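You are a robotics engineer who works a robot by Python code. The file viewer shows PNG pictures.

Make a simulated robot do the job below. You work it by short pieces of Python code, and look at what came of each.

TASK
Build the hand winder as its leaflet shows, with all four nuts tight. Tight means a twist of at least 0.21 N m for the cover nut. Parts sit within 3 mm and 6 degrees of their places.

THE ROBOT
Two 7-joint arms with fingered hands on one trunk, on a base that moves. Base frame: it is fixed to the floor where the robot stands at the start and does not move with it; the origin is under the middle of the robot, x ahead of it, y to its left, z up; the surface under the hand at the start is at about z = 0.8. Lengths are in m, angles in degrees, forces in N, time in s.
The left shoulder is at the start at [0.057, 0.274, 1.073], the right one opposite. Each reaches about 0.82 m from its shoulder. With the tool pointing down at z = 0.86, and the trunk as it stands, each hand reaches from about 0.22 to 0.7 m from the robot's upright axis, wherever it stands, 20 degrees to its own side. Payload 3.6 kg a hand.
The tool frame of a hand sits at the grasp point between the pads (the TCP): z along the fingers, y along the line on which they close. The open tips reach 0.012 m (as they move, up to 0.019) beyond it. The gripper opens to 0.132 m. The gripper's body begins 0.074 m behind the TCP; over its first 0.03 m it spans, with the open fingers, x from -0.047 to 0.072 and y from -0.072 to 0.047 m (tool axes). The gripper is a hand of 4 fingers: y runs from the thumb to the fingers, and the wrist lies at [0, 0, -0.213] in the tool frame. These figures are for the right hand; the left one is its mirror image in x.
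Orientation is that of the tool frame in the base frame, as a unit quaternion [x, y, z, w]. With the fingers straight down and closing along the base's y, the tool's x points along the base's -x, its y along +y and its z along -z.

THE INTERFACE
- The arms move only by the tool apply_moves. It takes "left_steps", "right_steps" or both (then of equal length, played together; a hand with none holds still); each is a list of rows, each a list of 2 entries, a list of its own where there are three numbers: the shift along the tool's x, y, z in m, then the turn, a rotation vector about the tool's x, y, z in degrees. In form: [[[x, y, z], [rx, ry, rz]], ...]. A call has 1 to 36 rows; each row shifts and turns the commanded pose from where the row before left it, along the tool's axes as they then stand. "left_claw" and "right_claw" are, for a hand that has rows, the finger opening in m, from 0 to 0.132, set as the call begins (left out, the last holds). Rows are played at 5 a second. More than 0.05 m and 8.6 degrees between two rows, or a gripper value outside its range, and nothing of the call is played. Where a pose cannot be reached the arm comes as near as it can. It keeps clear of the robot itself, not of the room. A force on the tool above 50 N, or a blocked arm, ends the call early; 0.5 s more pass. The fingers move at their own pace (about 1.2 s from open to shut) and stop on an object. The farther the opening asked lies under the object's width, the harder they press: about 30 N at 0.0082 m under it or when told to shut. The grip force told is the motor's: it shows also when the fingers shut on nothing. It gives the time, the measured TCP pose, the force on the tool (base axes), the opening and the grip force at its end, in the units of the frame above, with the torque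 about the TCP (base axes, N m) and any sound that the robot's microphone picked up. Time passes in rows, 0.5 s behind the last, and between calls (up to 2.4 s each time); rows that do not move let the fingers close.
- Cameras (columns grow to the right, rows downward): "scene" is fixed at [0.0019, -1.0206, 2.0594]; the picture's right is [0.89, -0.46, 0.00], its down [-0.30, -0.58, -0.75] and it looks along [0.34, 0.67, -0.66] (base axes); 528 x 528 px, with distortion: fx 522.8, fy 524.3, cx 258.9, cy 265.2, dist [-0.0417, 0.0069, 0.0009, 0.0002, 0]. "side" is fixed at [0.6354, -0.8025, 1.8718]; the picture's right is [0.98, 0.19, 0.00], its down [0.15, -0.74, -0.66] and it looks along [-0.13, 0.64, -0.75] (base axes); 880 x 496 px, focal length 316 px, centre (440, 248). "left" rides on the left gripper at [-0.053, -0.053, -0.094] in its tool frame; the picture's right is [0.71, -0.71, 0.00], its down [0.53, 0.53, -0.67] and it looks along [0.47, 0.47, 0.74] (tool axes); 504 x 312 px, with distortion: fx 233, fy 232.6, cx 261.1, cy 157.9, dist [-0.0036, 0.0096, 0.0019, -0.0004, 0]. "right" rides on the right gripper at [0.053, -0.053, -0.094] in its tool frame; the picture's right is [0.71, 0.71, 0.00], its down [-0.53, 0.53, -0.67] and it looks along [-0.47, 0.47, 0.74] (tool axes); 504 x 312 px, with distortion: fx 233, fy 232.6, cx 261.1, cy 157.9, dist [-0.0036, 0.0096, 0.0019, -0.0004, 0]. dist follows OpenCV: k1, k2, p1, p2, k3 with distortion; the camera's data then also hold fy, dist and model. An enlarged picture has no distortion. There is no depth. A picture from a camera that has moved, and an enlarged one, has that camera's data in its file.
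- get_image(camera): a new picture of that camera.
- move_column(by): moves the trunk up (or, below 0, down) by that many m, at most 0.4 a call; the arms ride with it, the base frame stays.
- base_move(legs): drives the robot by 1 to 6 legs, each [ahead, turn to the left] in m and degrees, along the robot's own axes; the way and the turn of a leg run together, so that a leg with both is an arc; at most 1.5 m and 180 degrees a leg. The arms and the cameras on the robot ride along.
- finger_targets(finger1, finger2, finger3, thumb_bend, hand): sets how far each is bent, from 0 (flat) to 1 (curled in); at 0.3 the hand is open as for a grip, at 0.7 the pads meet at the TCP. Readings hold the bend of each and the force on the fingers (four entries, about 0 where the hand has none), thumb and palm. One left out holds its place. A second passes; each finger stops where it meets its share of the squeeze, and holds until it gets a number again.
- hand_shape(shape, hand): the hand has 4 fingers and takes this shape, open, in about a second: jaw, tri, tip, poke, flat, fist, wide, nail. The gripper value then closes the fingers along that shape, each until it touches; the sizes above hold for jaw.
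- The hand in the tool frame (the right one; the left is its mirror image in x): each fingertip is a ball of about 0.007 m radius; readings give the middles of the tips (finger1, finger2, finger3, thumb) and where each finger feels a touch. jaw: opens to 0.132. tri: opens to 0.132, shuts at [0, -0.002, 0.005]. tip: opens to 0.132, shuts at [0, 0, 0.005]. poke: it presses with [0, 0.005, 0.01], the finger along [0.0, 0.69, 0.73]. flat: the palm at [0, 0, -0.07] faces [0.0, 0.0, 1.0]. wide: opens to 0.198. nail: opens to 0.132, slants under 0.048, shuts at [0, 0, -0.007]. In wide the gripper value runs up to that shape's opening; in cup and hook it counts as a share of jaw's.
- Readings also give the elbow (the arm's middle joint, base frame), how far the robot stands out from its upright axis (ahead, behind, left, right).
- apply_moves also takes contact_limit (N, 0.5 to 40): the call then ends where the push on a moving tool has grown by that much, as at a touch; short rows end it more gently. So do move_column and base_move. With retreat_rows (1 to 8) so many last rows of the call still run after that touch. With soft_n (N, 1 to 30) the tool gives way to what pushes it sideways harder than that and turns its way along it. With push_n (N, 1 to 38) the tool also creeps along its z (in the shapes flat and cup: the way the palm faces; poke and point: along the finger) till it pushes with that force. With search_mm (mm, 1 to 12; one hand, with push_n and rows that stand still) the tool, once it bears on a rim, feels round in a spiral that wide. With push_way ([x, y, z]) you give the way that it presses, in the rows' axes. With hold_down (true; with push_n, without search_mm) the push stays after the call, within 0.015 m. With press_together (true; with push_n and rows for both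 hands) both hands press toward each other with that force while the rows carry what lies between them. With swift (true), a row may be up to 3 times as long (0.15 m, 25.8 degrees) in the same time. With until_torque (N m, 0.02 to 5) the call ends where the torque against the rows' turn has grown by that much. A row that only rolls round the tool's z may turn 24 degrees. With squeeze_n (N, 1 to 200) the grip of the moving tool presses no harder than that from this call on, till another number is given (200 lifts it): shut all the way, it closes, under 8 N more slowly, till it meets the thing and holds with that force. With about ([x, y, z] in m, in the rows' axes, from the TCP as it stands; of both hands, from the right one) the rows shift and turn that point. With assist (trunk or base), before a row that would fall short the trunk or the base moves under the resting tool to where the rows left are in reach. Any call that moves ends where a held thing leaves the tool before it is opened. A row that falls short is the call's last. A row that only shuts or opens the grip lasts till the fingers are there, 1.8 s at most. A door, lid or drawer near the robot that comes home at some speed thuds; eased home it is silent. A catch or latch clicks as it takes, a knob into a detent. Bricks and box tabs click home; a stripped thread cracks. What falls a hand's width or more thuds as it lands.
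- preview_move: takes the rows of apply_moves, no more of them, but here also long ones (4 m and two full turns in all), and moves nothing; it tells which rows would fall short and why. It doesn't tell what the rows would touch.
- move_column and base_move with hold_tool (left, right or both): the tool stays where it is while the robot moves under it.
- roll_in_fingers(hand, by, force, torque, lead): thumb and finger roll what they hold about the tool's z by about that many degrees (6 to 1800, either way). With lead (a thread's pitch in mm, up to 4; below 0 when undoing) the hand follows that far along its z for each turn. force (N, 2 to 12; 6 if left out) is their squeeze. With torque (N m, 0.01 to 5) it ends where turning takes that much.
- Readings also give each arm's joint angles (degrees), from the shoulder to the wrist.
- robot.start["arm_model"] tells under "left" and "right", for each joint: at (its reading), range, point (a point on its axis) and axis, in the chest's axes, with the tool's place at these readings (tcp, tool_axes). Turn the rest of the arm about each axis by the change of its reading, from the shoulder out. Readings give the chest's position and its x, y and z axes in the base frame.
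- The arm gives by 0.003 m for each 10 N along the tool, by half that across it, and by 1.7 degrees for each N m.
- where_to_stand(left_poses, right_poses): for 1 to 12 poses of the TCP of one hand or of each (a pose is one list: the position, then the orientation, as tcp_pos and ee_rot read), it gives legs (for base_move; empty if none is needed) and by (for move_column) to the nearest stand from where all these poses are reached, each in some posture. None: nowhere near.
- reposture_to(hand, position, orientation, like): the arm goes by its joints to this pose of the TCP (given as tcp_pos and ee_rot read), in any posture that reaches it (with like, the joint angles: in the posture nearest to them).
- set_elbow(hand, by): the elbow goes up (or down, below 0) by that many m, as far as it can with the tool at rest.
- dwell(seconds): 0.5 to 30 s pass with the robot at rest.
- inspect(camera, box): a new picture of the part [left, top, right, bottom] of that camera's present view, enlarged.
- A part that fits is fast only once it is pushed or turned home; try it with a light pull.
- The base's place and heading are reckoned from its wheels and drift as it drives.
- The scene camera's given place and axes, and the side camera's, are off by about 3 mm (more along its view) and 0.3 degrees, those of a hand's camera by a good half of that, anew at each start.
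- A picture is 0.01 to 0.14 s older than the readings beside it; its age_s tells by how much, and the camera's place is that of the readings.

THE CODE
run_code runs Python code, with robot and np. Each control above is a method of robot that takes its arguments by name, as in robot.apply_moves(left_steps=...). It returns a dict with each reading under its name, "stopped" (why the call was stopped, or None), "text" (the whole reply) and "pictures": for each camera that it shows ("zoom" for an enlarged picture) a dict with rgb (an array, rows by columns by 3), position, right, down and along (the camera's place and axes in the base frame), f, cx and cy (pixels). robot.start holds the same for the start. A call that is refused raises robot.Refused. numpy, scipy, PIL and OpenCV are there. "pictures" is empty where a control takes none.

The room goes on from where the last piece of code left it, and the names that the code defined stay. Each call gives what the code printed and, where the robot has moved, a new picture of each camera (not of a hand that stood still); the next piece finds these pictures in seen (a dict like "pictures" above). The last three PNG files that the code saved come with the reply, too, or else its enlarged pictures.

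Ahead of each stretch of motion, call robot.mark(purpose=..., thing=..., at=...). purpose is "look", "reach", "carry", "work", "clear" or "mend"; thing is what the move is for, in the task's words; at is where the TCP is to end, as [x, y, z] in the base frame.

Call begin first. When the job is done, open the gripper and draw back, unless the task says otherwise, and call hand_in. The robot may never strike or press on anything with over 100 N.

Request:
begin()

```text
The code runs in /workdir/runs/start0.
clock: 0.0
left_tcp_pos: [0.4075, 0.0957, 1.136]
left_ee_rot: [0.0, 1.0, 0.0, 0.001]
left_ft_force: [0.4, 0.1, 0.5]
left_moment: [0.01, 0.06, 0.02]
left_width: 0.132
left_finger_force: 0.1
left_shape: jaw
left_bend: [0.3, 0.3, 0.3, 0.3]
left_finger forces: [0.0, 0.1, 0.0, 0.0, 0.0, 0.0]
left_fingertips: [[-0.0726, 0.0, 0.0048], [-0.0004, 0.0724, 0.0046], [0.0726, -0.0002, 0.0045], [0.0005, -0.0731, 0.0051]]
left_joint angles: [114.7, 42.3, -56.2, 85.3, -64.7, 115.2, -12.1]
left_elbow: [0.3279, 0.3406, 1.2162]
right_tcp_pos: [0.4016, -0.26, 1.0761]
right_ee_rot: [0.0, 1.0, 0.0, -0.001]
right_ft_force: [-0.2, 0.4, 0.4]
right_moment: [0.02, 0.01, -0.02]
right_width: 0.1317
right_finger_force: 0.1
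right_shape: jaw
right_bend: [0.3, 0.3, 0.3, 0.3]
right_finger forces: [0.0, 0.0, 0.0, 0.0, 0.1, 0.0]
right_fingertips: [[0.0724, 0.0, 0.0047], [-0.0007, 0.0723, 0.0051], [-0.0719, -0.0002, 0.0047], [0.0001, -0.0729, 0.0057]]
right_joint angles: [95.6, 68.4, -48.0, 105.8, -65.9, 115.2, 156.7]
right_elbow: [0.2769, -0.4851, 1.1577]
trunk travel left (down, up): [-0.325, 0.351]
robot x, y, heading: [0.0023, -0.0016, 0.3]
stands out: [0.489, 0.25, 0.41, 0.555]
chest position: [0.0181, -0.0, 1.0477]
chest axes: [[0.9969, 0.0, -0.0788], [0.0, 1.0, 0.0], [0.0788, 0.0, 0.9969]]
at 0 s; pictures: scene, right, left, side
```

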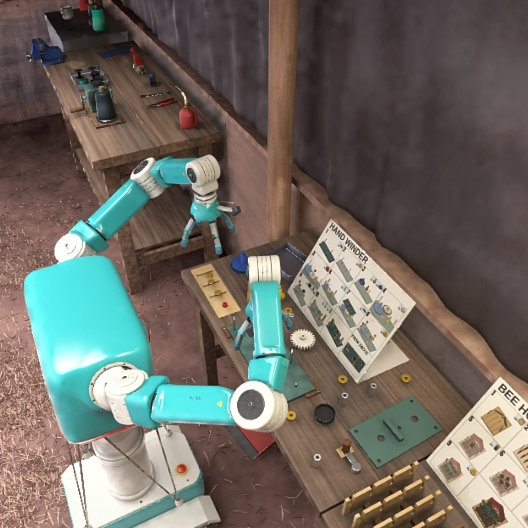

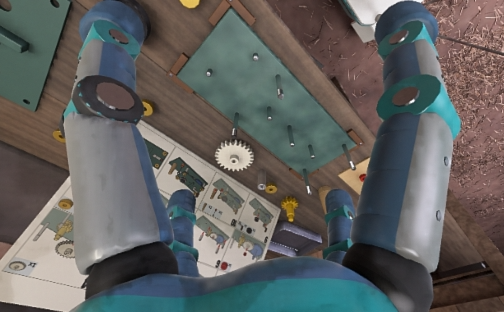

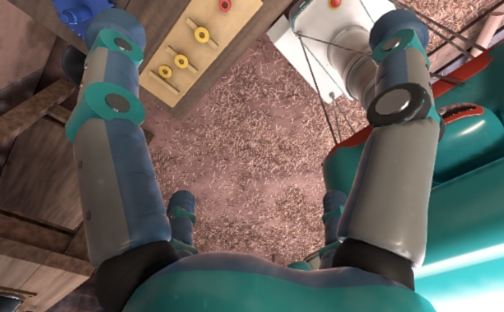

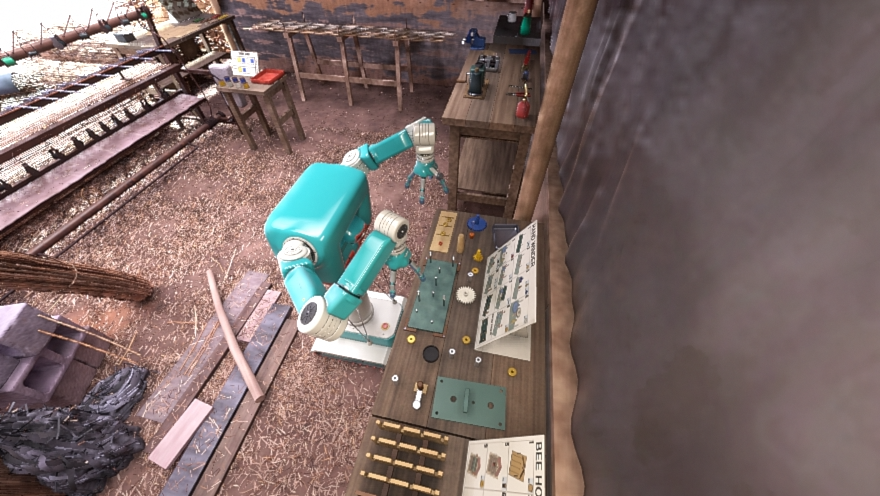

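```python
from PIL import Image
import json
print(robot.start.keys())
print(robot.start['text'][:3000] if 'text' in robot.start else '')
r=robot.inspect(camera='scene', box=[280,210,425,390])
print(r.keys()); 
z=r['pictures']['zoom']; print({k:(v if k!='rgb' else v.shape) for k,v in z.items()})
Image.fromarray(z['rgb']).save('leaf.png')
```

```text
dict_keys(['stopped', 'text', 'clock', 'left_tcp_pos', 'left_ee_rot', 'left_ft_force', 'left_moment', 'left_width', 'left_finger_force', 'left_shape', 'left_bend', 'left_finger forces', 'left_fingertips', 'left_joint angles', 'left_elbow', 'right_tcp_pos', 'right_ee_rot', 'right_ft_force', 'right_moment', 'right_width', 'right_finger_force', 'right_shape', 'right_bend', 'right_finger forces', 'right_fingertips', 'right_joint angles', 'right_elbow', 'trunk travel left (down, up)', 'robot x, y, heading', 'stands out', 'chest position', 'chest axes', 'pictures', 'arm_model'])
clock: 0.0
left_tcp_pos: [0.4075, 0.0957, 1.136]
left_ee_rot: [0.0, 1.0, 0.0, 0.001]
left_ft_force: [0.4, 0.1, 0.5]
left_moment: [0.01, 0.06, 0.02]
left_width: 0.132
left_finger_force: 0.1
left_shape: jaw
left_bend: [0.3, 0.3, 0.3, 0.3]
left_finger forces: [0.0, 0.1, 0.0, 0.0, 0.0, 0.0]
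left_fingertips: [[-0.0726, 0.0, 0.0048], [-0.0004, 0.0724, 0.0046], [0.0726, -0.0002, 0.0045], [0.0005, -0.0731, 0.0051]]
left_joint angles: [114.7, 42.3, -56.2, 85.3, -64.7, 115.2, -12.1]
left_elbow: [0.3279, 0.3406, 1.2162]
right_tcp_pos: [0.4016, -0.26, 1.0761]
right_ee_rot: [0.0, 1.0, 0.0, -0.001]
right_ft_force: [-0.2, 0.4, 0.4]
right_moment: [0.02, 0.01, -0.02]
right_width: 0.1317
right_finger_force: 0.1
right_shape: jaw
right_bend: [0.3, 0.3, 0.3, 0.3]
right_finger forces: [0.0, 0.0, 0.0, 0.0, 0.1, 0.0]
right_fingertips: [[0.0724, 0.0, 0.0047], [-0.0007, 0.0723, 0.0051], [-0.0719, -0.0002, 0.0047], [0.0001, -0.0729, 0.0057]]
right_joint angles: [95.6, 68.4, -48.0, 105.8, -65.9, 115.2, 156.7]
right_elbow: [0.2769, -0.4851, 1.1577]
trunk travel left (down, up): [-0.325, 0.351]
robot x, y, heading: [0.0023, -0.0016, 0.3]
stands out: [0.489, 0.25, 0.41, 0.555]
chest position: [0.0181, -0.0, 1.0477]
chest axes: [[0.9969, 0.0, -0.0788], [0.0, 1.0, 0.0], [0.0788, 0.0, 0.9969]]
dict_keys(['stopped', 'text', '2.93 times; it has an f, cx and cy of its own', 'pictures'])
{'position': array([ 1.9000e-03, -1.0206e+00,  2.0594e+00]), 'right': array([ 0.8897, -0.4566,  0.    ]), 'down': array([-0.3002, -0.5849, -0.7535]), 'along': array([ 0.3441,  0.6703, -0.6575]), 'f': 1529.7, 'cx': -11.4, 'cy': 161.8, 'age_s': 0.091, 'rgb': (528, 528, 3)}
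at 0 s; pictures: leaf.png
```

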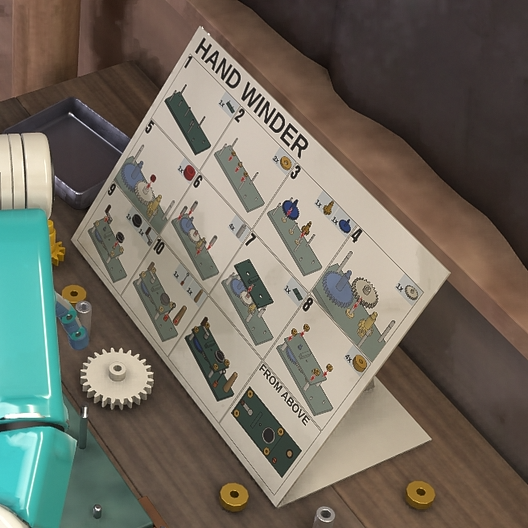

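```python
import cv2
def zoom(cam, box):
    return robot.inspect(camera=cam, box=[int(b) for b in box])['pictures']['zoom']
def proj(c,P):
    P=np.asarray(P,float); d=P-c['position']
    z=d@c['along']
    return np.stack([c['cx']+c['f']*(d@c['right'])/z, c['cy']+c['f']*(d@c['down'])/z],-1)
def ray(c,u,v):
    d=c['along']+c['right']*(u-c['cx'])/c['f']+c['down']*(v-c['cy'])/c['f']
    return d/np.linalg.norm(d)
def onz(c,u,v,z):
    d=ray(c,u,v); return c['position']+d*(z-c['position'][2])/d[2]
zl=z
tiles=[]
for y in range(210,390,60):
    for x in range(284,420,60):
        tiles.append(zoom('scene',[x,y,x+80,y+80]))
print(len(tiles), tiles[0]['f'], tiles[0]['rgb'].shape)
# homography from leaflet rect to zl pixels
src=np.float32([[203,26],[451,273],[279,507],[71,247]])
W,H=1800,1300
dst=np.float32([[0,0],[W,0],[W,H],[0,H]])
Hm=cv2.getPerspectiveTransform(dst,src)
def mosaic(tiles,Hm,W,H,ref):
    out=np.zeros((H,W,3),np.float32); ws=np.zeros((H,W),np.float32)
    gx,gy=np.meshgrid(np.arange(W),np.arange(H))
    p=np.stack([gx,gy,np.ones_like(gx)],-1)@Hm.T
    u=p[...,0]/p[...,2]; v=p[...,1]/p[...,2]
    x=(u-ref['cx'])/ref['f']; y=(v-ref['cy'])/ref['f']
    for t in tiles:
        uu=(x*t['f']+t['cx']).astype(np.float32); vv=(y*t['f']+t['cy']).astype(np.float32)
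        h,w=t['rgb'].shape[:2]
        im=cv2.remap(t['rgb'],uu,vv,cv2.INTER_CUBIC)
        wt=np.clip(np.minimum(np.minimum(uu,w-1-uu),np.minimum(vv,h-1-vv)),0,30)
        out+=im*wt[...,None]; ws+=wt
    return (out/np.maximum(ws,1e-6)[...,None]).clip(0,255).astype(np.uint8)
leaf=mosaic(tiles,Hm,W,H,zl)
Image.fromarray(leaf).save('leaf.png')
```

```text
9 3440.6 (528, 528, 3)
at 0 s; pictures: leaf.png
```

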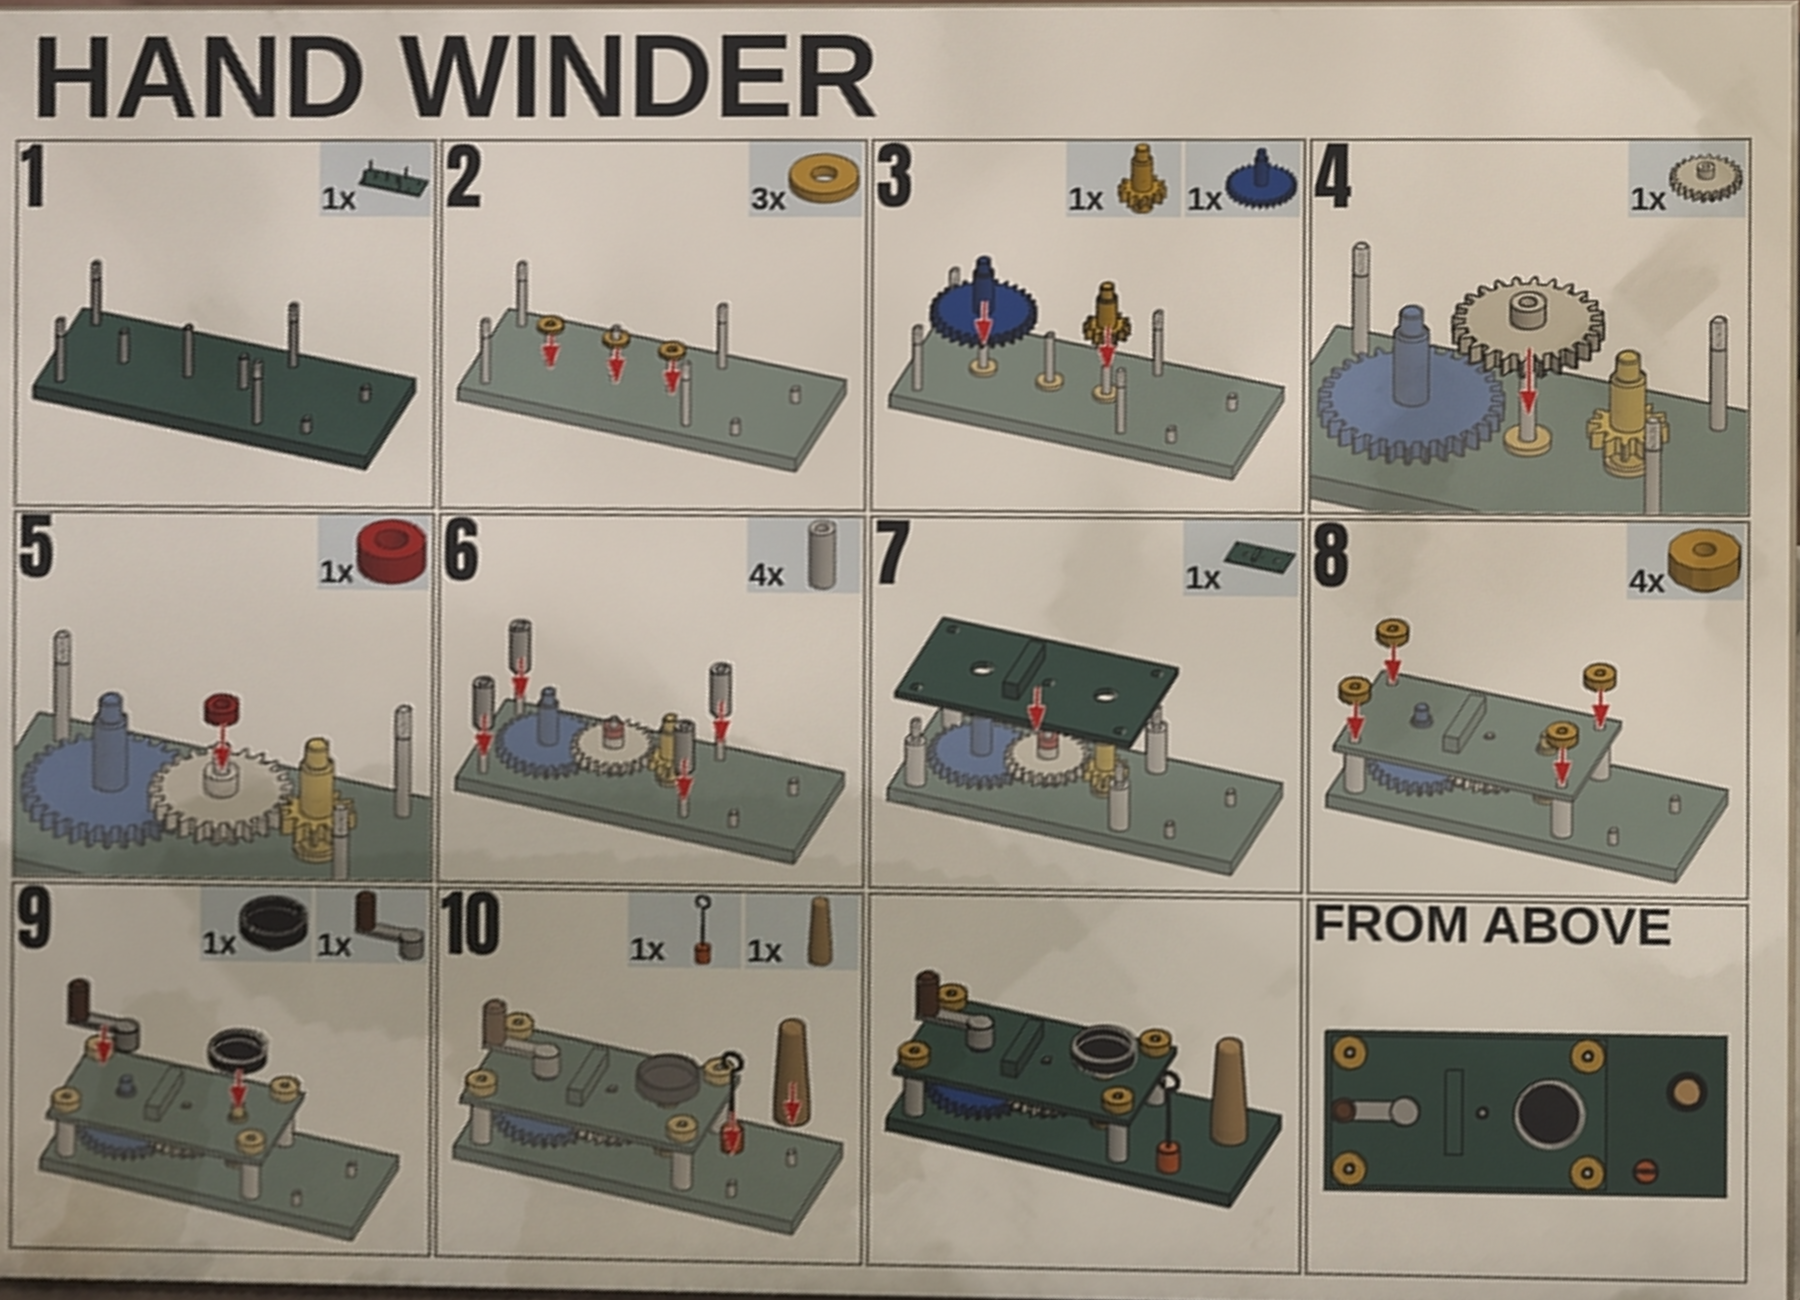

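```python
def tileset(cam,x0,y0,x1,y1,w,h,sx,sy):
    T=[]
    for y in range(y0,y1,sy):
        for x in range(x0,x1,sx):
            T.append(zoom(cam,[x,y,x+w,y+h]))
    return T
def pano(tiles,scale=1.0):
    f=tiles[0]['f']*scale
    xs=[];ys=[]
    for t in tiles:
        h,w=t['rgb'].shape[:2]
        xs+=[-t['cx']/t['f'],(w-t['cx'])/t['f']]; ys+=[-t['cy']/t['f'],(h-t['cy'])/t['f']]
    W=int((max(xs)-min(xs))*f);H=int((max(ys)-min(ys))*f)
    c=dict(tiles[0]); c['f']=f;c['cx']=-min(xs)*f;c['cy']=-min(ys)*f
    c['rgb']=mosaic(tiles,np.eye(3),W,H,c)
    return c
Ts=tileset('side',370,195,520,430,110,62,90,50)
print(Ts[0]['rgb'].shape,Ts[0]['f'])
side0=pano(Ts,0.8)
print(side0['rgb'].shape)
Image.fromarray(side0['rgb']).save('side0.png')
Tc=tileset('scene',170,230,440,480,80,80,66,66)
scene0=pano(Tc,1.0)
print(scene0['rgb'].shape)
Image.fromarray(scene0['rgb']).save('scene0.png')
```

```text
(496, 880, 3) 2530.6
(1676, 1279, 3)
(1860, 2302, 3)
at 0 s; pictures: side0.png
```

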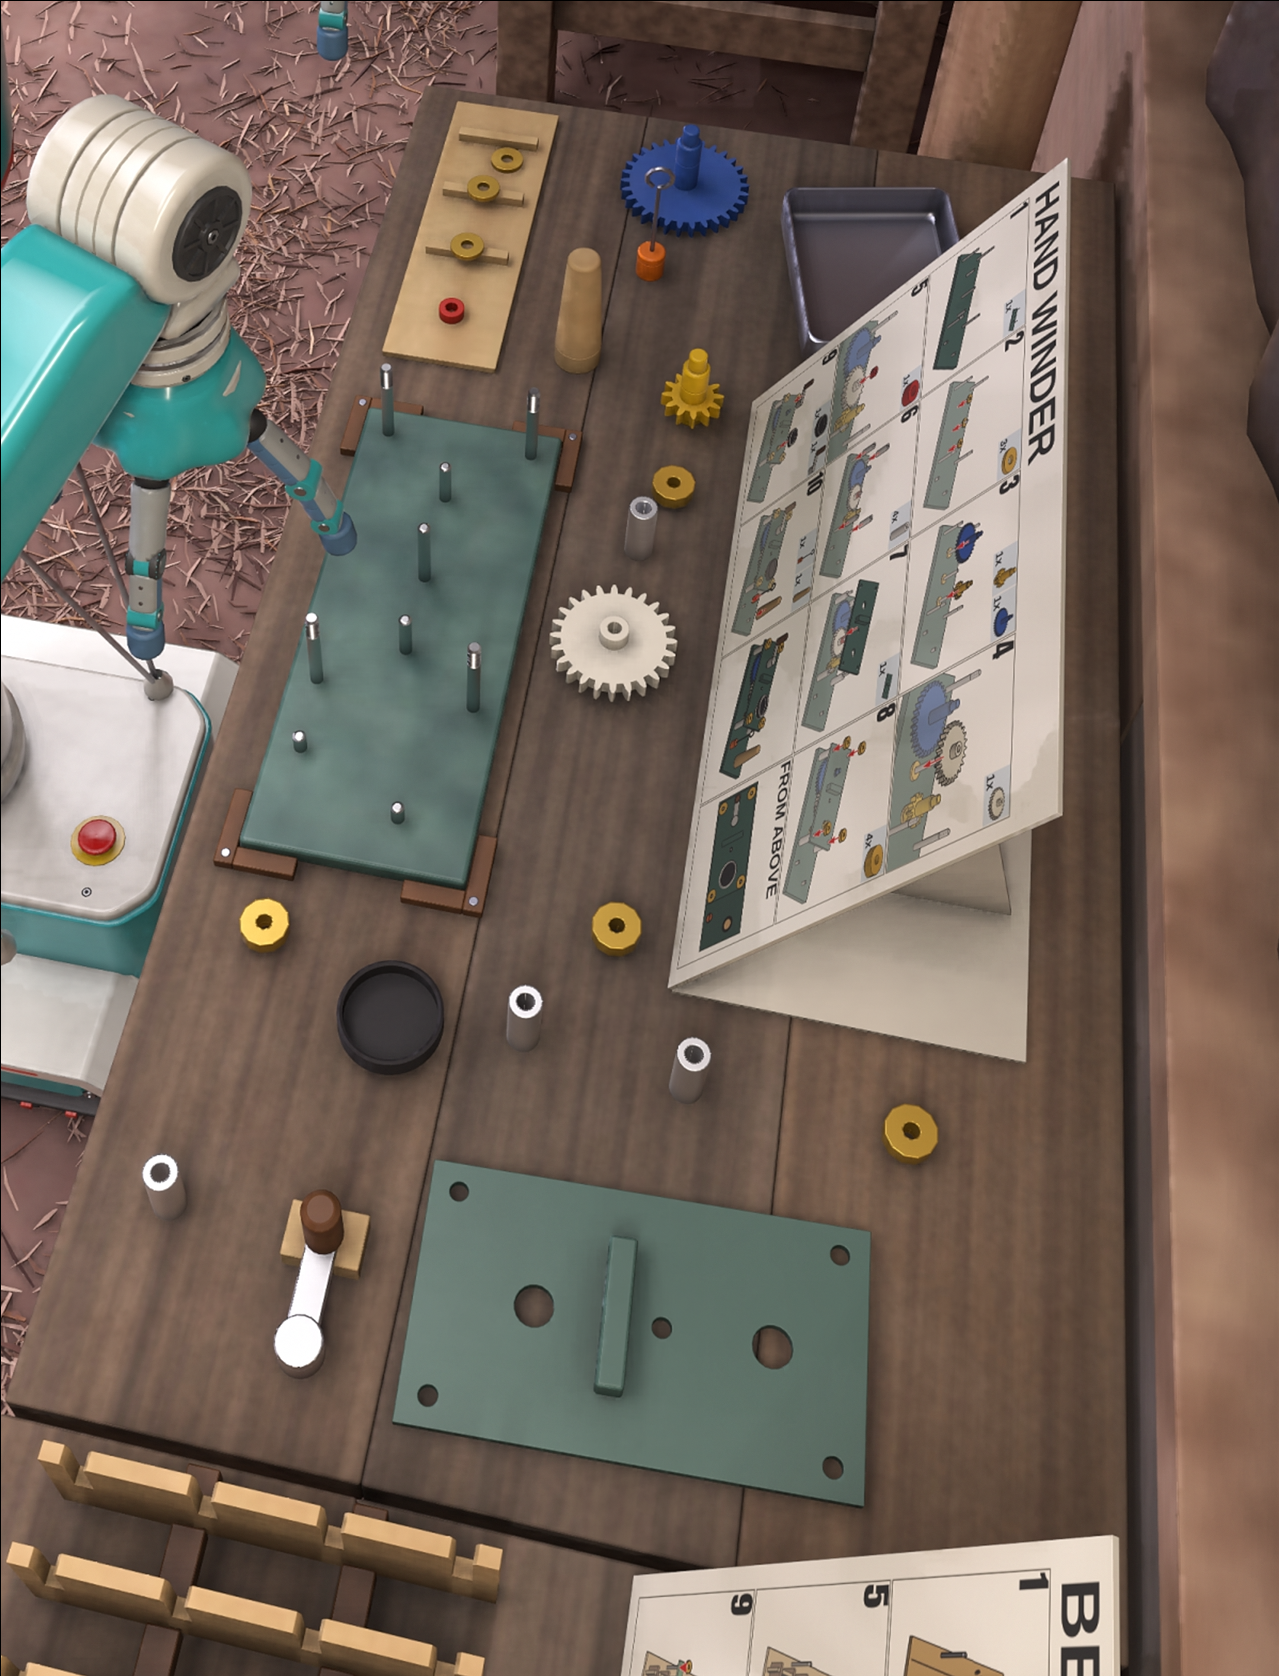

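View /workdir/runs/start0/scene0.png

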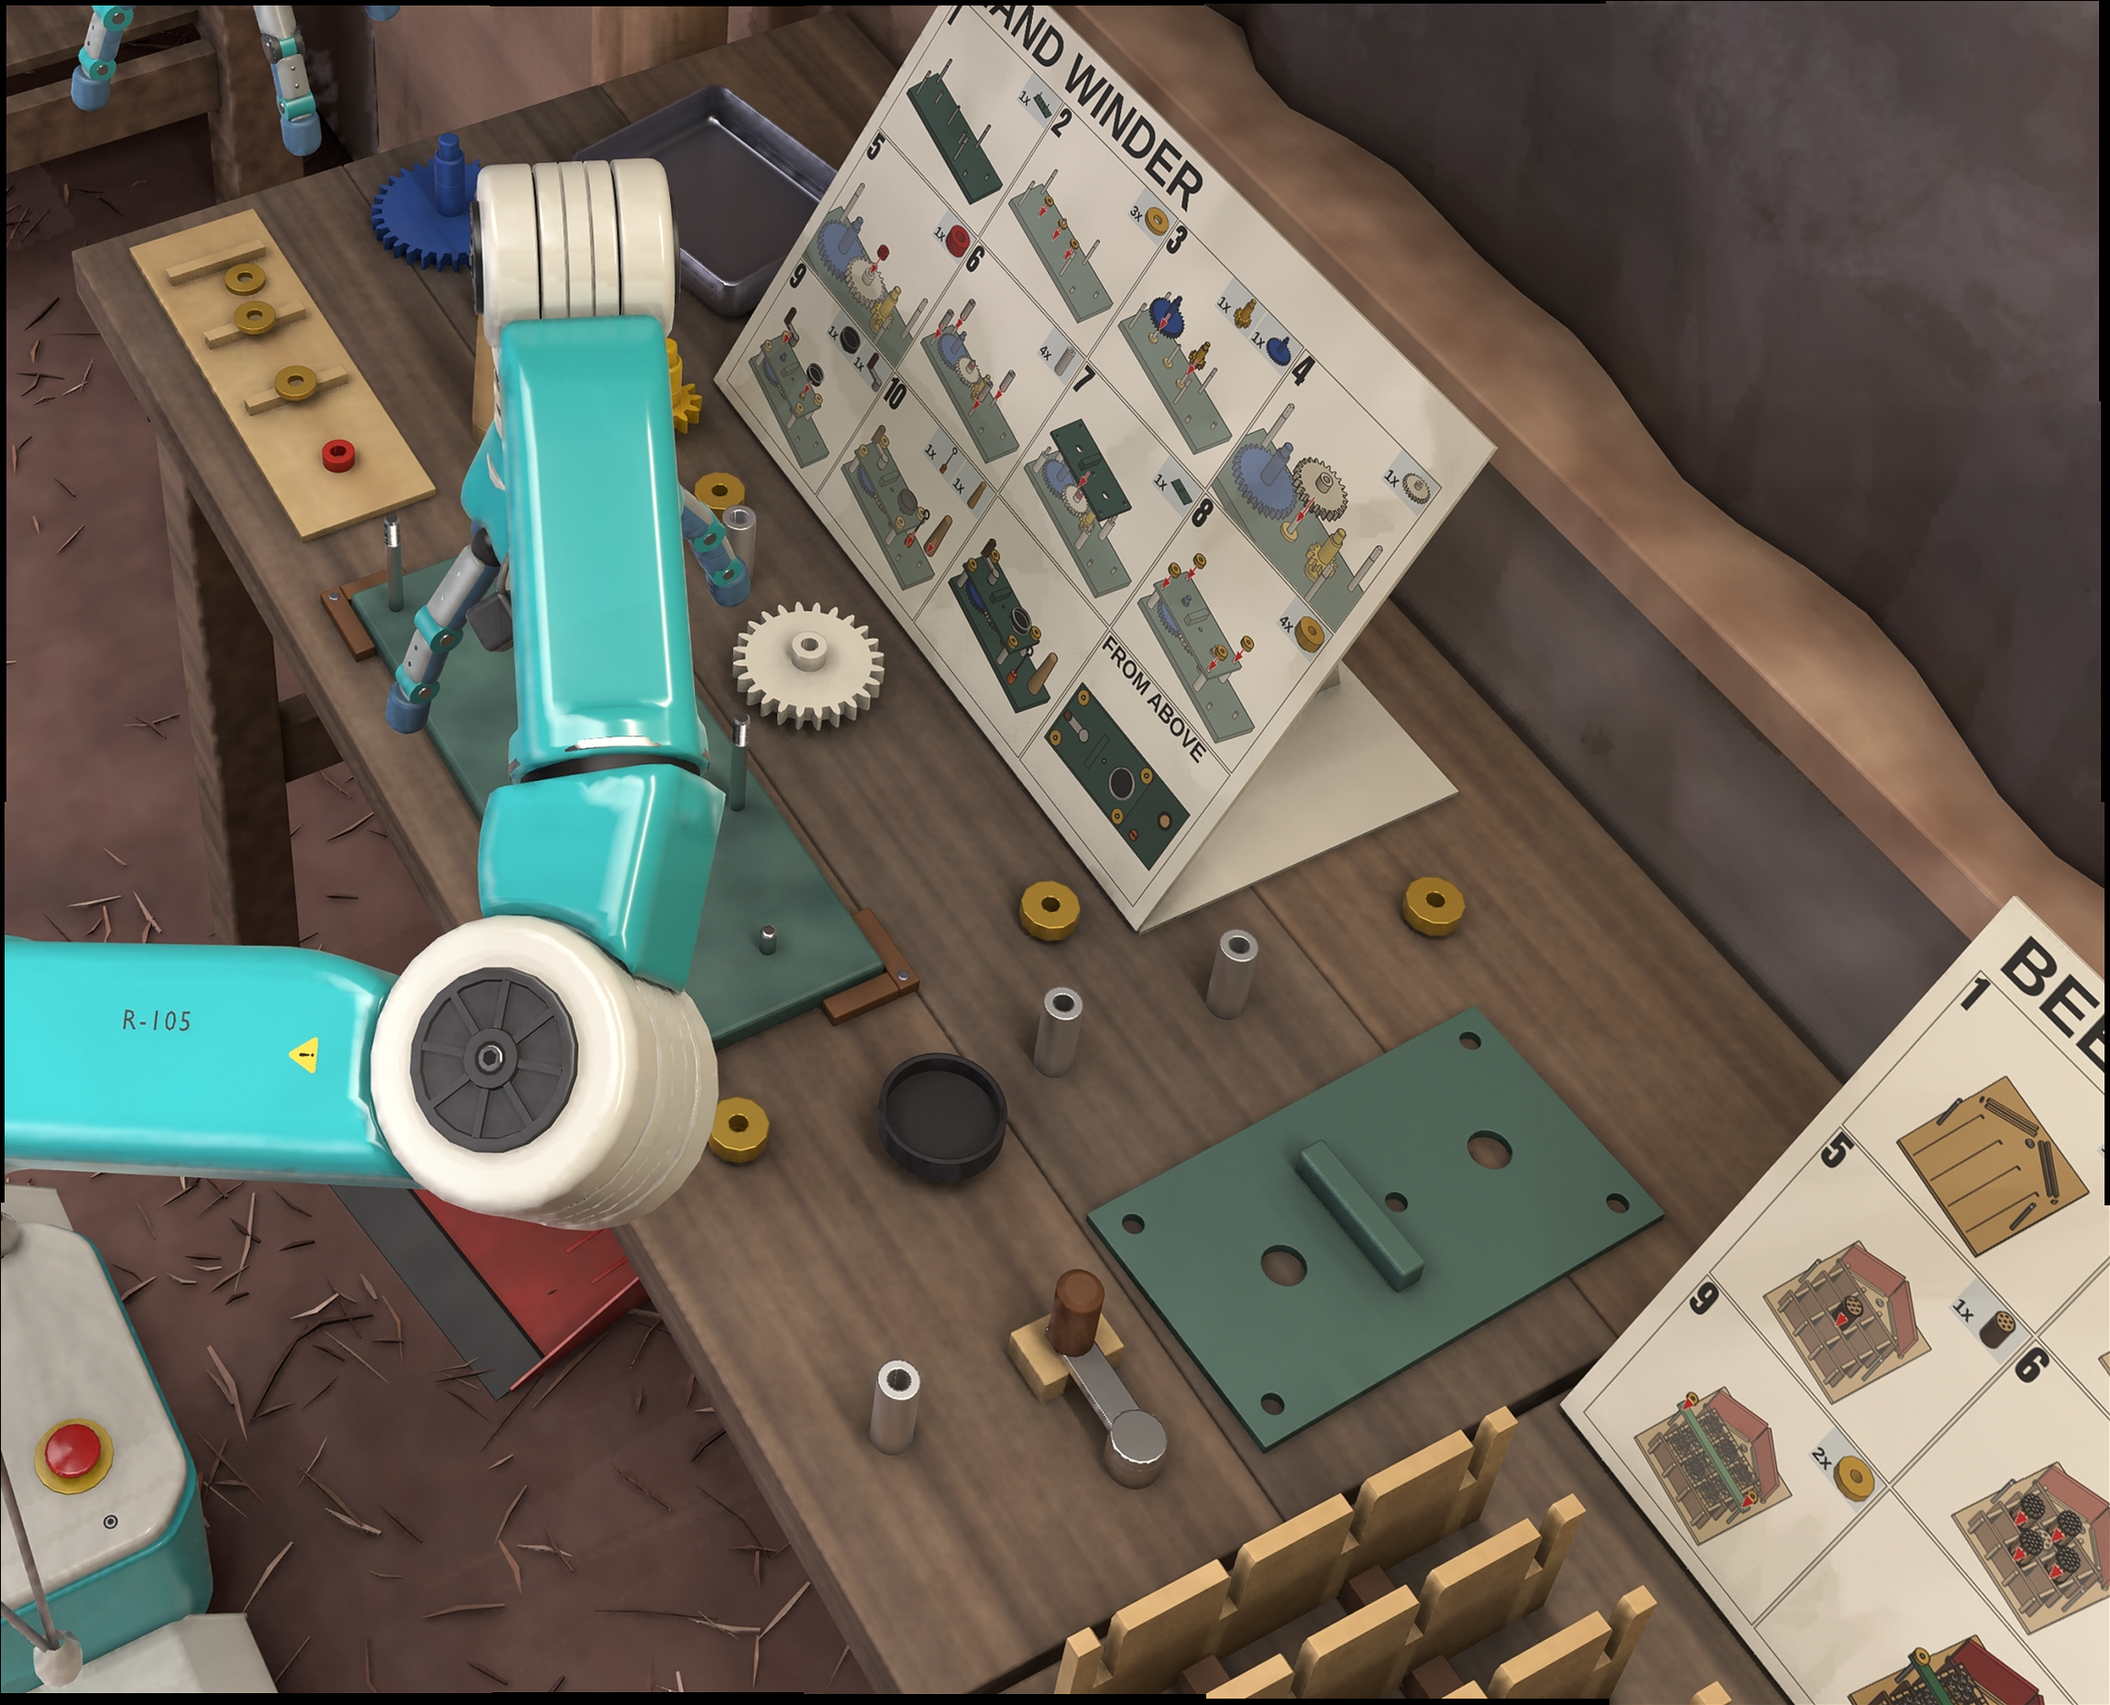

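```python
Tr=tileset('right',130,0,360,200,105,65,85,52)
right0=pano(Tr,1.0)
print(right0['rgb'].shape,right0['f'],{k:v for k,v in right0.items() if k!='rgb'})
Image.fromarray(right0['rgb']).save('right0.png')
Tl=tileset('left',20,0,260,100,105,65,85,52)
left0=pano(Tl,1.0)
print(left0['rgb'].shape,{k:v for k,v in left0.items() if k!='rgb'})
Image.fromarray(left0['rgb']).save('left0.png')
print(json.dumps(robot.start['arm_model'],default=lambda a:np.asarray(a).tolist()))
for k,v in robot.start['pictures'].items(): print(k,{a:b for a,b in v.items() if a!='rgb'})
```

```text
(1060, 1317, 3) 1113.7 {'position': array([ 0.3478, -0.3131,  1.1691]), 'right': array([-7.073e-01,  7.069e-01, -3.000e-04]), 'down': array([0.526 , 0.5266, 0.6678]), 'along': array([ 0.4723,  0.4722, -0.7444]), 'f': 1113.7, 'cx': 627.6, 'cy': 758.5, 'age_s': 0.093}
(560, 1306, 3) {'position': array([0.4616, 0.0413, 1.2291]), 'right': array([-7.075e-01, -7.067e-01, -3.000e-04]), 'down': array([-0.5256,  0.5257,  0.6689]), 'along': array([-0.4725,  0.4734, -0.7434]), 'f': 1109.5, 'cx': 1143.9, 'cy': 755.6395348837209, 'age_s': 0.1}
{"left": {"at": [114.71, 42.31, -56.24, 85.3, -64.69, 115.21, -12.1], "range": [[-66.0, 170.0], [-23.0, 147.0], [-147.0, 147.0], [2.0, 144.0], [-164.0, 164.0], [-115.0, 115.0], [-172.0, 172.0]], "point": [[0.0189, 0.2146, 0.0014], [0.0371, 0.2742, 0.0287], [0.114, 0.3017, 0.0743], [0.2961, 0.3393, 0.1926], [0.3341, 0.2684, 0.2463], [0.3644, 0.0952, 0.3324], [0.3688, 0.0952, 0.2776]], "axis": [[0.0003, -0.9553, -0.2955], [-0.4189, -0.2684, 0.8675], [-0.822, -0.2937, -0.4878], [0.5626, -0.2867, -0.7754], [-0.1549, 0.8848, -0.4395], [0.9747, 0.2095, 0.0783], [-0.08, -0.0002, 0.9968]], "slides": [false, false, false, false, false, false, false], "tcp": [0.3815, 0.0952, 0.1202], "tool_axes":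 [[-0.9968, 0.0001, -0.08], [0.0001, 1.0, 0.0003], [0.08, 0.0002, -0.9968]]}, "right": {"at": [95.57, 68.42, -48.04, 105.78, -65.93, 115.22, 156.72], "range": [[-66.0, 170.0], [-23.0, 147.0], [-147.0, 147.0], [2.0, 144.0], [-164.0, 164.0], [-115.0, 115.0], [-172.0, 172.0]], "point": [[0.0189, -0.2146, 0.0014], [0.0389, -0.2761, 0.0225], [0.0972, -0.3441, 0.0496], [0.2481, -0.4837, 0.1289], [0.2994, -0.4223, 0.1831], [0.3627, -0.2595, 0.2718], [0.367, -0.2595, 0.217]], "axis": [[-0.0003, -0.9553, 0.2955], [0.098, -0.2941, -0.9507], [0.6229, -0.7269, 0.2891], [-0.5918, -0.1961, 0.7819], [0.3229, 0.831, 0.4529], [-0.9157, 0.3953, -0.0724], [0.0788, 0.0, -0.9969]], "slides": [false, false, false, false, false, false, false], "tcp": [0.3794, -0.2595, 0.0596], "tool_axes": [[-0.9969, 0.0001, -0.0788], [0.0001, 1.0, 0.0], [0.0788, 0.0, -0.9969]]}}
scene {'position': array([ 1.9000e-03, -1.0206e+00,  2.0594e+00]), 'right': array([ 0.8897, -0.4566,  0.    ]), 'down': array([-0.3002, -0.5849, -0.7535]), 'along': array([ 0.3441,  0.6703, -0.6575]), 'f': 522.8, 'cx': 258.9, 'cy': 265.2, 'fy': 524.3, 'dist': array([-0.0417,  0.0069,  0.0009,  0.0002,  0.    ]), 'model': 'radial', 'age_s': 0.091}
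right {'position': array([ 0.3478, -0.3131,  1.1691]), 'right': array([-7.073e-01,  7.069e-01, -3.000e-04]), 'down': array([0.526 , 0.5266, 0.6678]), 'along': array([ 0.4723,  0.4722, -0.7444]), 'f': 233.0, 'cx': 261.1, 'cy': 157.9, 'fy': 232.6, 'dist': array([-0.0036,  0.0096,  0.0019, -0.0004,  0.    ]), 'model': 'radial', 'age_s': 0.093}
left {'position': array([0.4616, 0.0413, 1.2291]), 'right': array([-7.075e-01, -7.067e-01, -3.000e-04]), 'down': array([-0.5256,  0.5257,  0.6689]), 'along': array([-0.4725,  0.4734, -0.7434]), 'f': 233.0, 'cx': 261.1, 'cy': 157.9, 'fy': 232.6, 'dist': array([-0.0036,  0.0096,  0.0019, -0.0004,  0.    ]), 'model': 'radial', 'age_s': 0.1}
side {'position': array([ 0.6354, -0.8025,  1.8718]), 'right': array([0.9811, 0.1937, 0.    ]), 'down': array([ 0.1462, -0.7405, -0.656 ]), 'along': array([-0.1271,  0.6436, -0.7548]), 'f': 316.3, 'cx': 440.0, 'cy': 248.0, 'age_s': 0.08}
at 0 s; pictures: right0.png, left0.png
```

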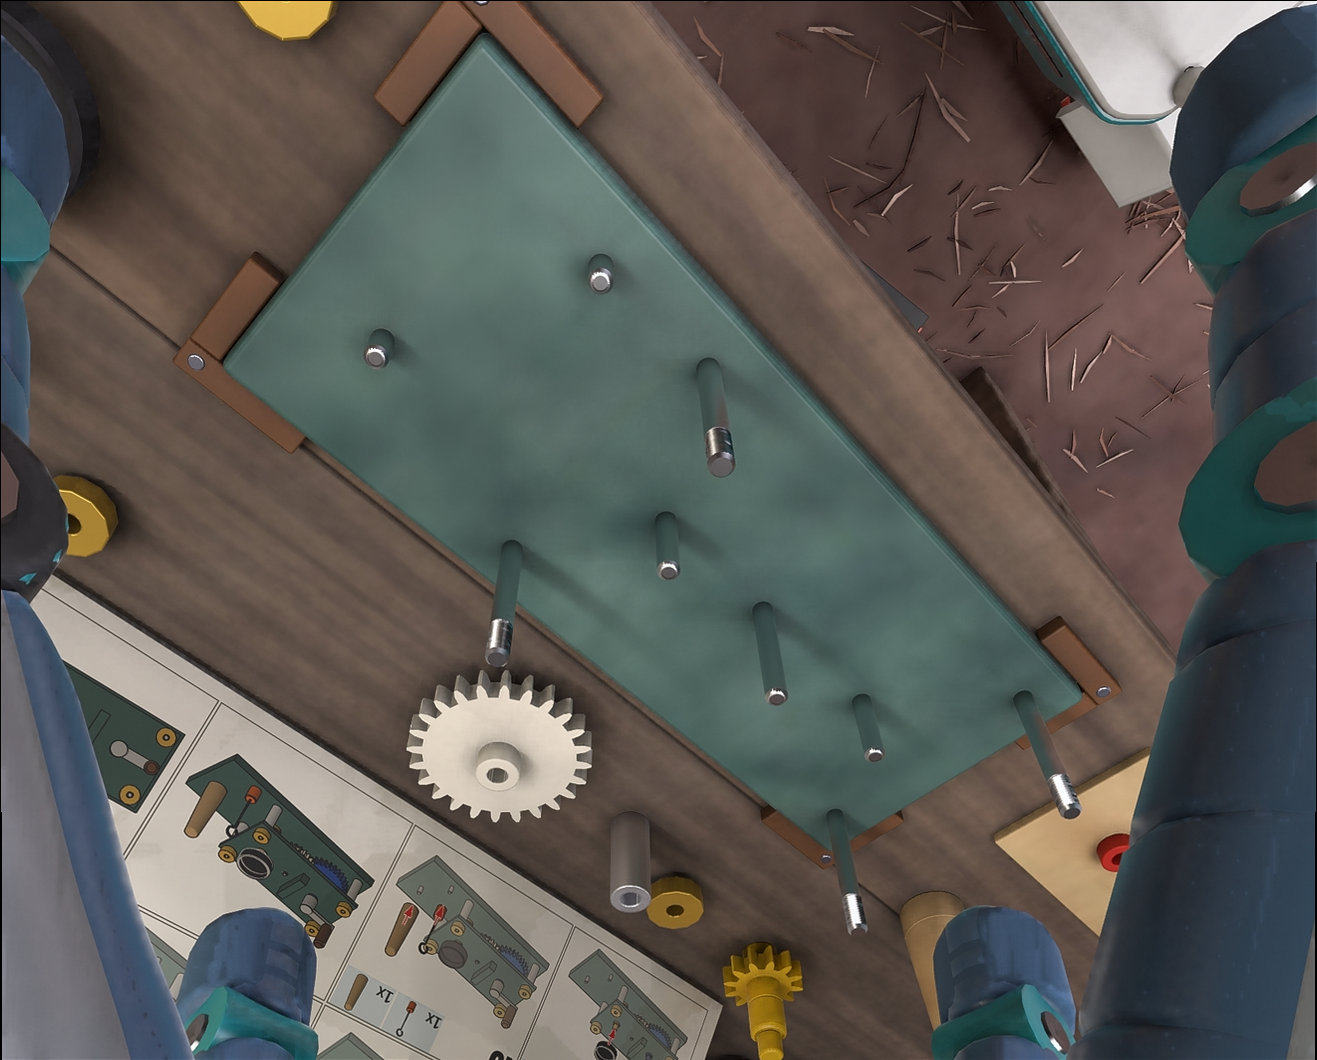

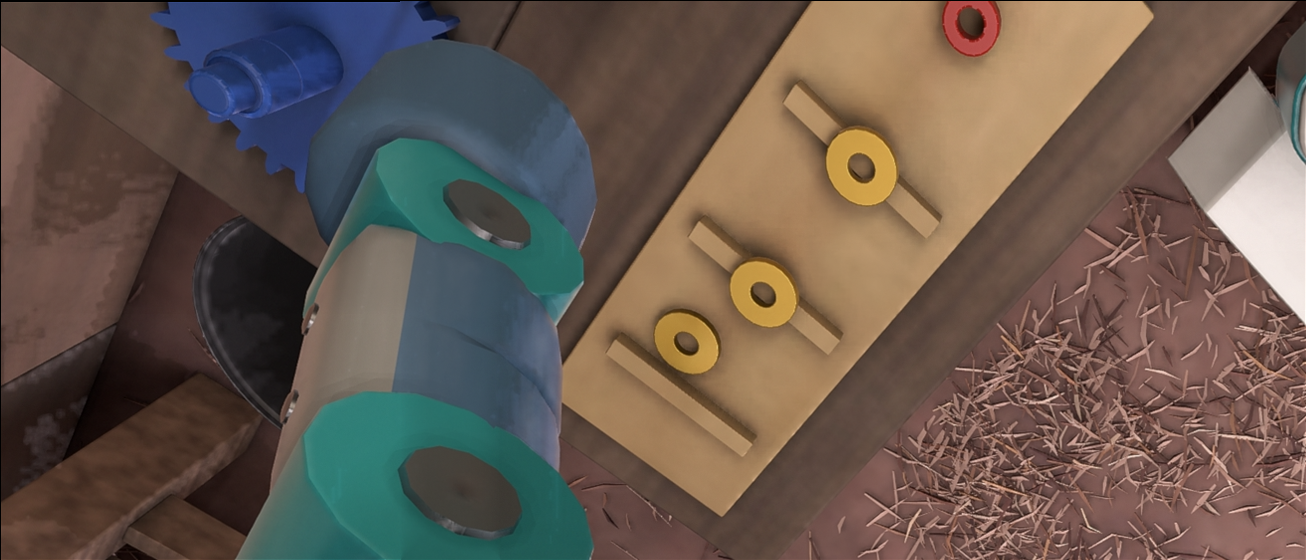

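```python
from scipy.optimize import least_squares
from scipy.spatial.transform import Rotation as Rot
k=2302/2149
obs={
'S1':dict(side=(386,369),scene=(399,528),right=(1069,811)),
'S2':dict(side=(533,393),right=(857,928)),
'A1':dict(side=(445,466),right=(875,755)),
'A2':dict(side=(424,526),right=(777,697)),
'A3':dict(side=(405,620),right=(669,571)),
'S3':dict(side=(311,619),right=(721,465)),
'S4':dict(side=(474,649),scene=(754,733),right=(497,658)),
'P1':dict(side=(299,735),right=(600,282)),
'P2':dict(side=(397,807),scene=(782,948),right=(376,355)),
'white':dict(side=(614,628),scene=(823,656),right=(496,774)),
'sp1':dict(side=(642,508),scene=(753,526),right=(630,897)),
'nut1':dict(side=(673,482),scene=(732,499),right=(675,910)),
'j1':dict(side=(361,402),scene=(339,606),right=(1103,691)),
'j2':dict(side=(572,437),right=(826,859)),
'j4':dict(side=(473,901),scene=(919,992),right=(195,361)),
'w1':dict(side=(466,244),scene=(301,386),left=(861,167)),
'w2':dict(side=(483,186),scene=(259,321),left=(763,293)),
'w3':dict(side=(507,158),scene=(249,282),left=(686,342)),
'collar':dict(side=(451,306),scene=(344,459),left=(971,23)),
'blue':dict(side=(691,130),scene=(456,143),left=(212,93)),
'bd1':dict(side=(457,102),scene=(132,252),left=(722,515)),
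'bd2':dict(side=(383,350),scene=(309,545),left=(1153,16)),
'bd3':dict(side=(496,366),scene=(443,496),right=(995,837)),
'nut2':dict(side=(616,925),scene=(1069,920),right=(70,524)),
'nut3':dict(side=(264,921),scene=(752,1143)),
'nut4':dict(side=(911,1130),scene=(1461,916)),
'sp2':dict(side=(525,1001),scene=(1083,1021)),
'sp3':dict(side=(693,1054),scene=(1261,962)),
'sp4':dict(side=(160,1172),scene=(915,1404)),
'drum':dict(side=(390,1012),scene=(960,1126)),
'hub':dict(side=(298,1340),scene=(1160,1463)),
'knob':dict(side=(321,1210),scene=(1100,1314)),
'c1':dict(side=(459,1191),scene=(1154,1246)),
'c2':dict(side=(840,1254),scene=(1497,1059)),
'c3':dict(side=(833,1467),scene=(1647,1225)),
'c4':dict(side=(427,1395),scene=(1296,1429)),
'cA1':dict(side=(533,1305),scene=(1307,1288)),
'cA2':dict(side=(661,1328),scene=(1422,1223)),
'cA3':dict(side=(772,1347),scene=(1517,1170)),
'bar1':dict(side=(623,1239),scene=(1334,1167)),
'bar2':dict(side=(608,1386),scene=(1435,1293)),
'lf_tr':dict(side=(1061,815),scene=(1523,456)),
'lf_br':dict(side=(669,986),scene=(1160,948)),
'lf_bl':dict(side=(752,403),scene=(727,386),right=(725,1009)),
}
for n in obs:
    if 'scene' in obs[n]: obs[n]['scene']=tuple(np.array(obs[n]['scene'])*k)
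cams0=dict(side=side0,scene=scene0,right=right0,left=left0)
def adj(c,p):
    R=Rot.from_rotvec(p[3:]).as_matrix(); d=dict(c)
    d['position']=c['position']+p[:3]
    for a in('right','down','along'): d[a]=R@c[a]
    return d
def tri(rays):
    A=np.zeros((3,3));b=np.zeros(3)
    for o,d in rays:
        M=np.eye(3)-np.outer(d,d);A+=M;b+=M@o
    return np.linalg.solve(A,b)
names=list(obs);cn=list(cams0)
X0=np.array([tri([(cams0[c]['position'],ray(cams0[c],*uv)) for c,uv in obs[n].items()]) for n in names])
def res(x):
    r=[];C={c:adj(cams0[c],x[6*i:6*i+6]) for i,c in enumerate(cn)}
    X=x[24:].reshape(-1,3)
    for i,c in enumerate(cn):
        s=1 if c in('side','scene') else .55
        r+=list(x[6*i:6*i+3]/(.003*s))+list(x[6*i+3:6*i+6]/np.radians(.3*s))
    for n,P in zip(names,X):
        for c,uv in obs[n].items(): r+=list((proj(C[c],P)-uv)/1.0)
    return np.array(r)
s=least_squares(res,np.r_[np.zeros(24),X0.ravel()],loss='soft_l1',x_scale=.001)
np.set_printoptions(precision=4,suppress=True,linewidth=160)
CA={c:adj(cams0[c],s.x[6*i:6*i+6]) for i,c in enumerate(cn)}
corr0={c:s.x[6*i:6*i+6] for i,c in enumerate(cn)}
for c in cn: print(c,corr0[c][:3],np.degrees(corr0[c][3:]))
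P0=dict(zip(names,s.x[24:].reshape(-1,3)))
for n in names: print(n,P0[n],max(np.abs(proj(CA[c],P0[n])-uv).max() for c,uv in obs[n].items()).round(1))
```

```text
side [ 0.0006 -0.0031  0.0047] [-0.256  -0.1556  0.0369]
scene [ 0.      0.0019 -0.0016] [-0.167   0.1329  0.1417]
right [-0.0002  0.0009 -0.0006] [ 0.1312  0.0689 -0.1394]
left [-0.     -0.0007  0.0002] [-0.0118 -0.0119  0.1574]
S1 [0.4365 0.0057 0.8779] 0.6
S2 [0.5325 0.0045 0.8775] 0.2
A1 [ 0.4841 -0.0392  0.8446] 0.1
A2 [ 0.4835 -0.1022  0.8645] 0.8
A3 [ 0.4831 -0.1565  0.8438] 0.6
S3 [ 0.4343 -0.1876  0.8775] 0.8
S4 [ 0.5309 -0.1887  0.8768] 2.5
P1 [ 0.4357 -0.2351  0.8248] 0.1
P2 [ 0.5016 -0.2692  0.8244] 0.9
white [ 0.6064 -0.1298  0.8308] 1.2
sp1 [ 0.612  -0.0466  0.8436] 1.0
nut1 [0.6281 0.001  0.8125] 0.2
j1 [0.412 0.032 0.806] 0.5
j2 [0.557  0.0306 0.8059] 0.7
j4 [ 0.5534 -0.3083  0.8061] 0.6
w1 [0.4562 0.1814 0.8163] 0.8
w2 [0.4568 0.2419 0.8152] 0.6
w3 [0.4675 0.2826 0.8074] 0.4
collar [0.456  0.1239 0.8115] 0.7
blue [0.6021 0.285  0.8591] 0.4
bd1 [0.4179 0.3415 0.8035] 0.7
bd2 [0.4158 0.0824 0.8027] 1.7
bd3 [0.4958 0.0839 0.8001] 4.3
nut2 [ 0.635  -0.3092  0.8122] 0.5
nut3 [ 0.4426 -0.3457  0.8125] 0.3
nut4 [ 0.801  -0.391   0.8117] 0.1
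sp2 [ 0.5939 -0.3755  0.8435] 0.4
sp3 [ 0.6838 -0.3859  0.8432] 0.2
sp4 [ 0.4307 -0.4969  0.843 ] 0.1
drum [ 0.5236 -0.3874  0.8258] 0.9
hub [ 0.5141 -0.5533  0.8191] 1.1
knob [ 0.5149 -0.5025  0.8544] 0.5
c1 [ 0.5761 -0.4642  0.8028] 0.4
c2 [ 0.7703 -0.457   0.8029] 0.3
c3 [ 0.7738 -0.5536  0.8024] 0.0
c4 [ 0.5792 -0.5611  0.8037] 0.3
cA1 [ 0.6226 -0.511   0.8036] 0.3
cA2 [ 0.6861 -0.509   0.8041] 0.4
cA3 [ 0.7405 -0.5068  0.8034] 0.3
bar1 [ 0.6615 -0.4753  0.8181] 0.8
bar2 [ 0.6639 -0.5425  0.815 ] 0.6
lf_tr [ 0.8208 -0.3363  1.0614] 0.0
lf_br [ 0.6685 -0.3367  0.8036] 3.2
lf_bl [0.6723 0.0851 0.8046] 3.3
at 0 s; pictures: none, as the robot has not moved
```

```python
def Rdown(yaw):
    # tool pointing down; yaw=0: tool y along +y
    return Rot.from_euler('z',yaw,degrees=True)*Rot.from_quat([0,1,0,0])
def pose(p,yaw): return list(map(float,p))+list(map(float,Rdown(yaw).as_quat()))
for n,p in dict(pinion=(690,402,0.815),guide=(650,268,0.80),cone=(577,357,0.80),tabFL=(428,88,.8),tabFR=(10,1405,.8),tabBL=(1112,182,.8)).items():
    print(n,onz(CA['side'],*p))
L=[pose([.456,.181,.82],0),pose([.467,.283,.81],0),pose([.602,.285,.84],0),pose([.484,-.039,.82],0),pose([.483,-.157,.82],0),pose([.635,.08,.84],0),pose([.483,-.157,.92],0)]
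Rr=[pose([.606,-.13,.82],0),pose([.8,-.391,.81],0),pose([.663,-.509,.81],0),pose([.4365,.005,.88],0),pose([.43,-.497,.83],0),pose([.585,.19,.82],0)]
print(robot.where_to_stand(left_poses=L)['text'])
print(robot.where_to_stand(right_poses=Rr[:5])['text'])
print(robot.where_to_stand(left_poses=L,right_poses=Rr[:5])['text'])
print(robot.where_to_stand(left_poses=L,right_poses=Rr)['text'])
a=zoom('scene',[50,330,330,528]); b=zoom('side',[280,200,500,420])
Image.fromarray(a['rgb']).resize((1056,int(1056*a['rgb'].shape[0]/a['rgb'].shape[1]))).save('a.png');Image.fromarray(b['rgb']).resize((992,int(992*b['rgb'].shape[0]/b['rgb'].shape[1]))).save('b.png')
print(a['rgb'].shape,b['rgb'].shape)
```

```text
pinion [0.6311 0.0681 0.815 ]
guide [0.5879 0.1989 0.8   ]
cone [0.5491 0.1051 0.8   ]
tabFL [0.3918 0.3558 0.8   ]
tabFR [ 0.3824 -0.6036  0.8   ]
tabBL [0.9174 0.3545 0.8   ]
legs: [[0.0, -26.6], [0.1677, 0.0], [0.0, 26.6]]
by: 0.0
legs: [[0.0, -26.6], [0.1677, 0.0], [0.0, 56.6]]
by: -0.1
legs: [[0.0, -45.0], [0.2121, 0.0], [0.0, 60.0]]
by: -0.2
legs: None
by: None
(528, 528, 3) (496, 880, 3)
at 0 s; pictures: scene, side, a.png, b.png
```

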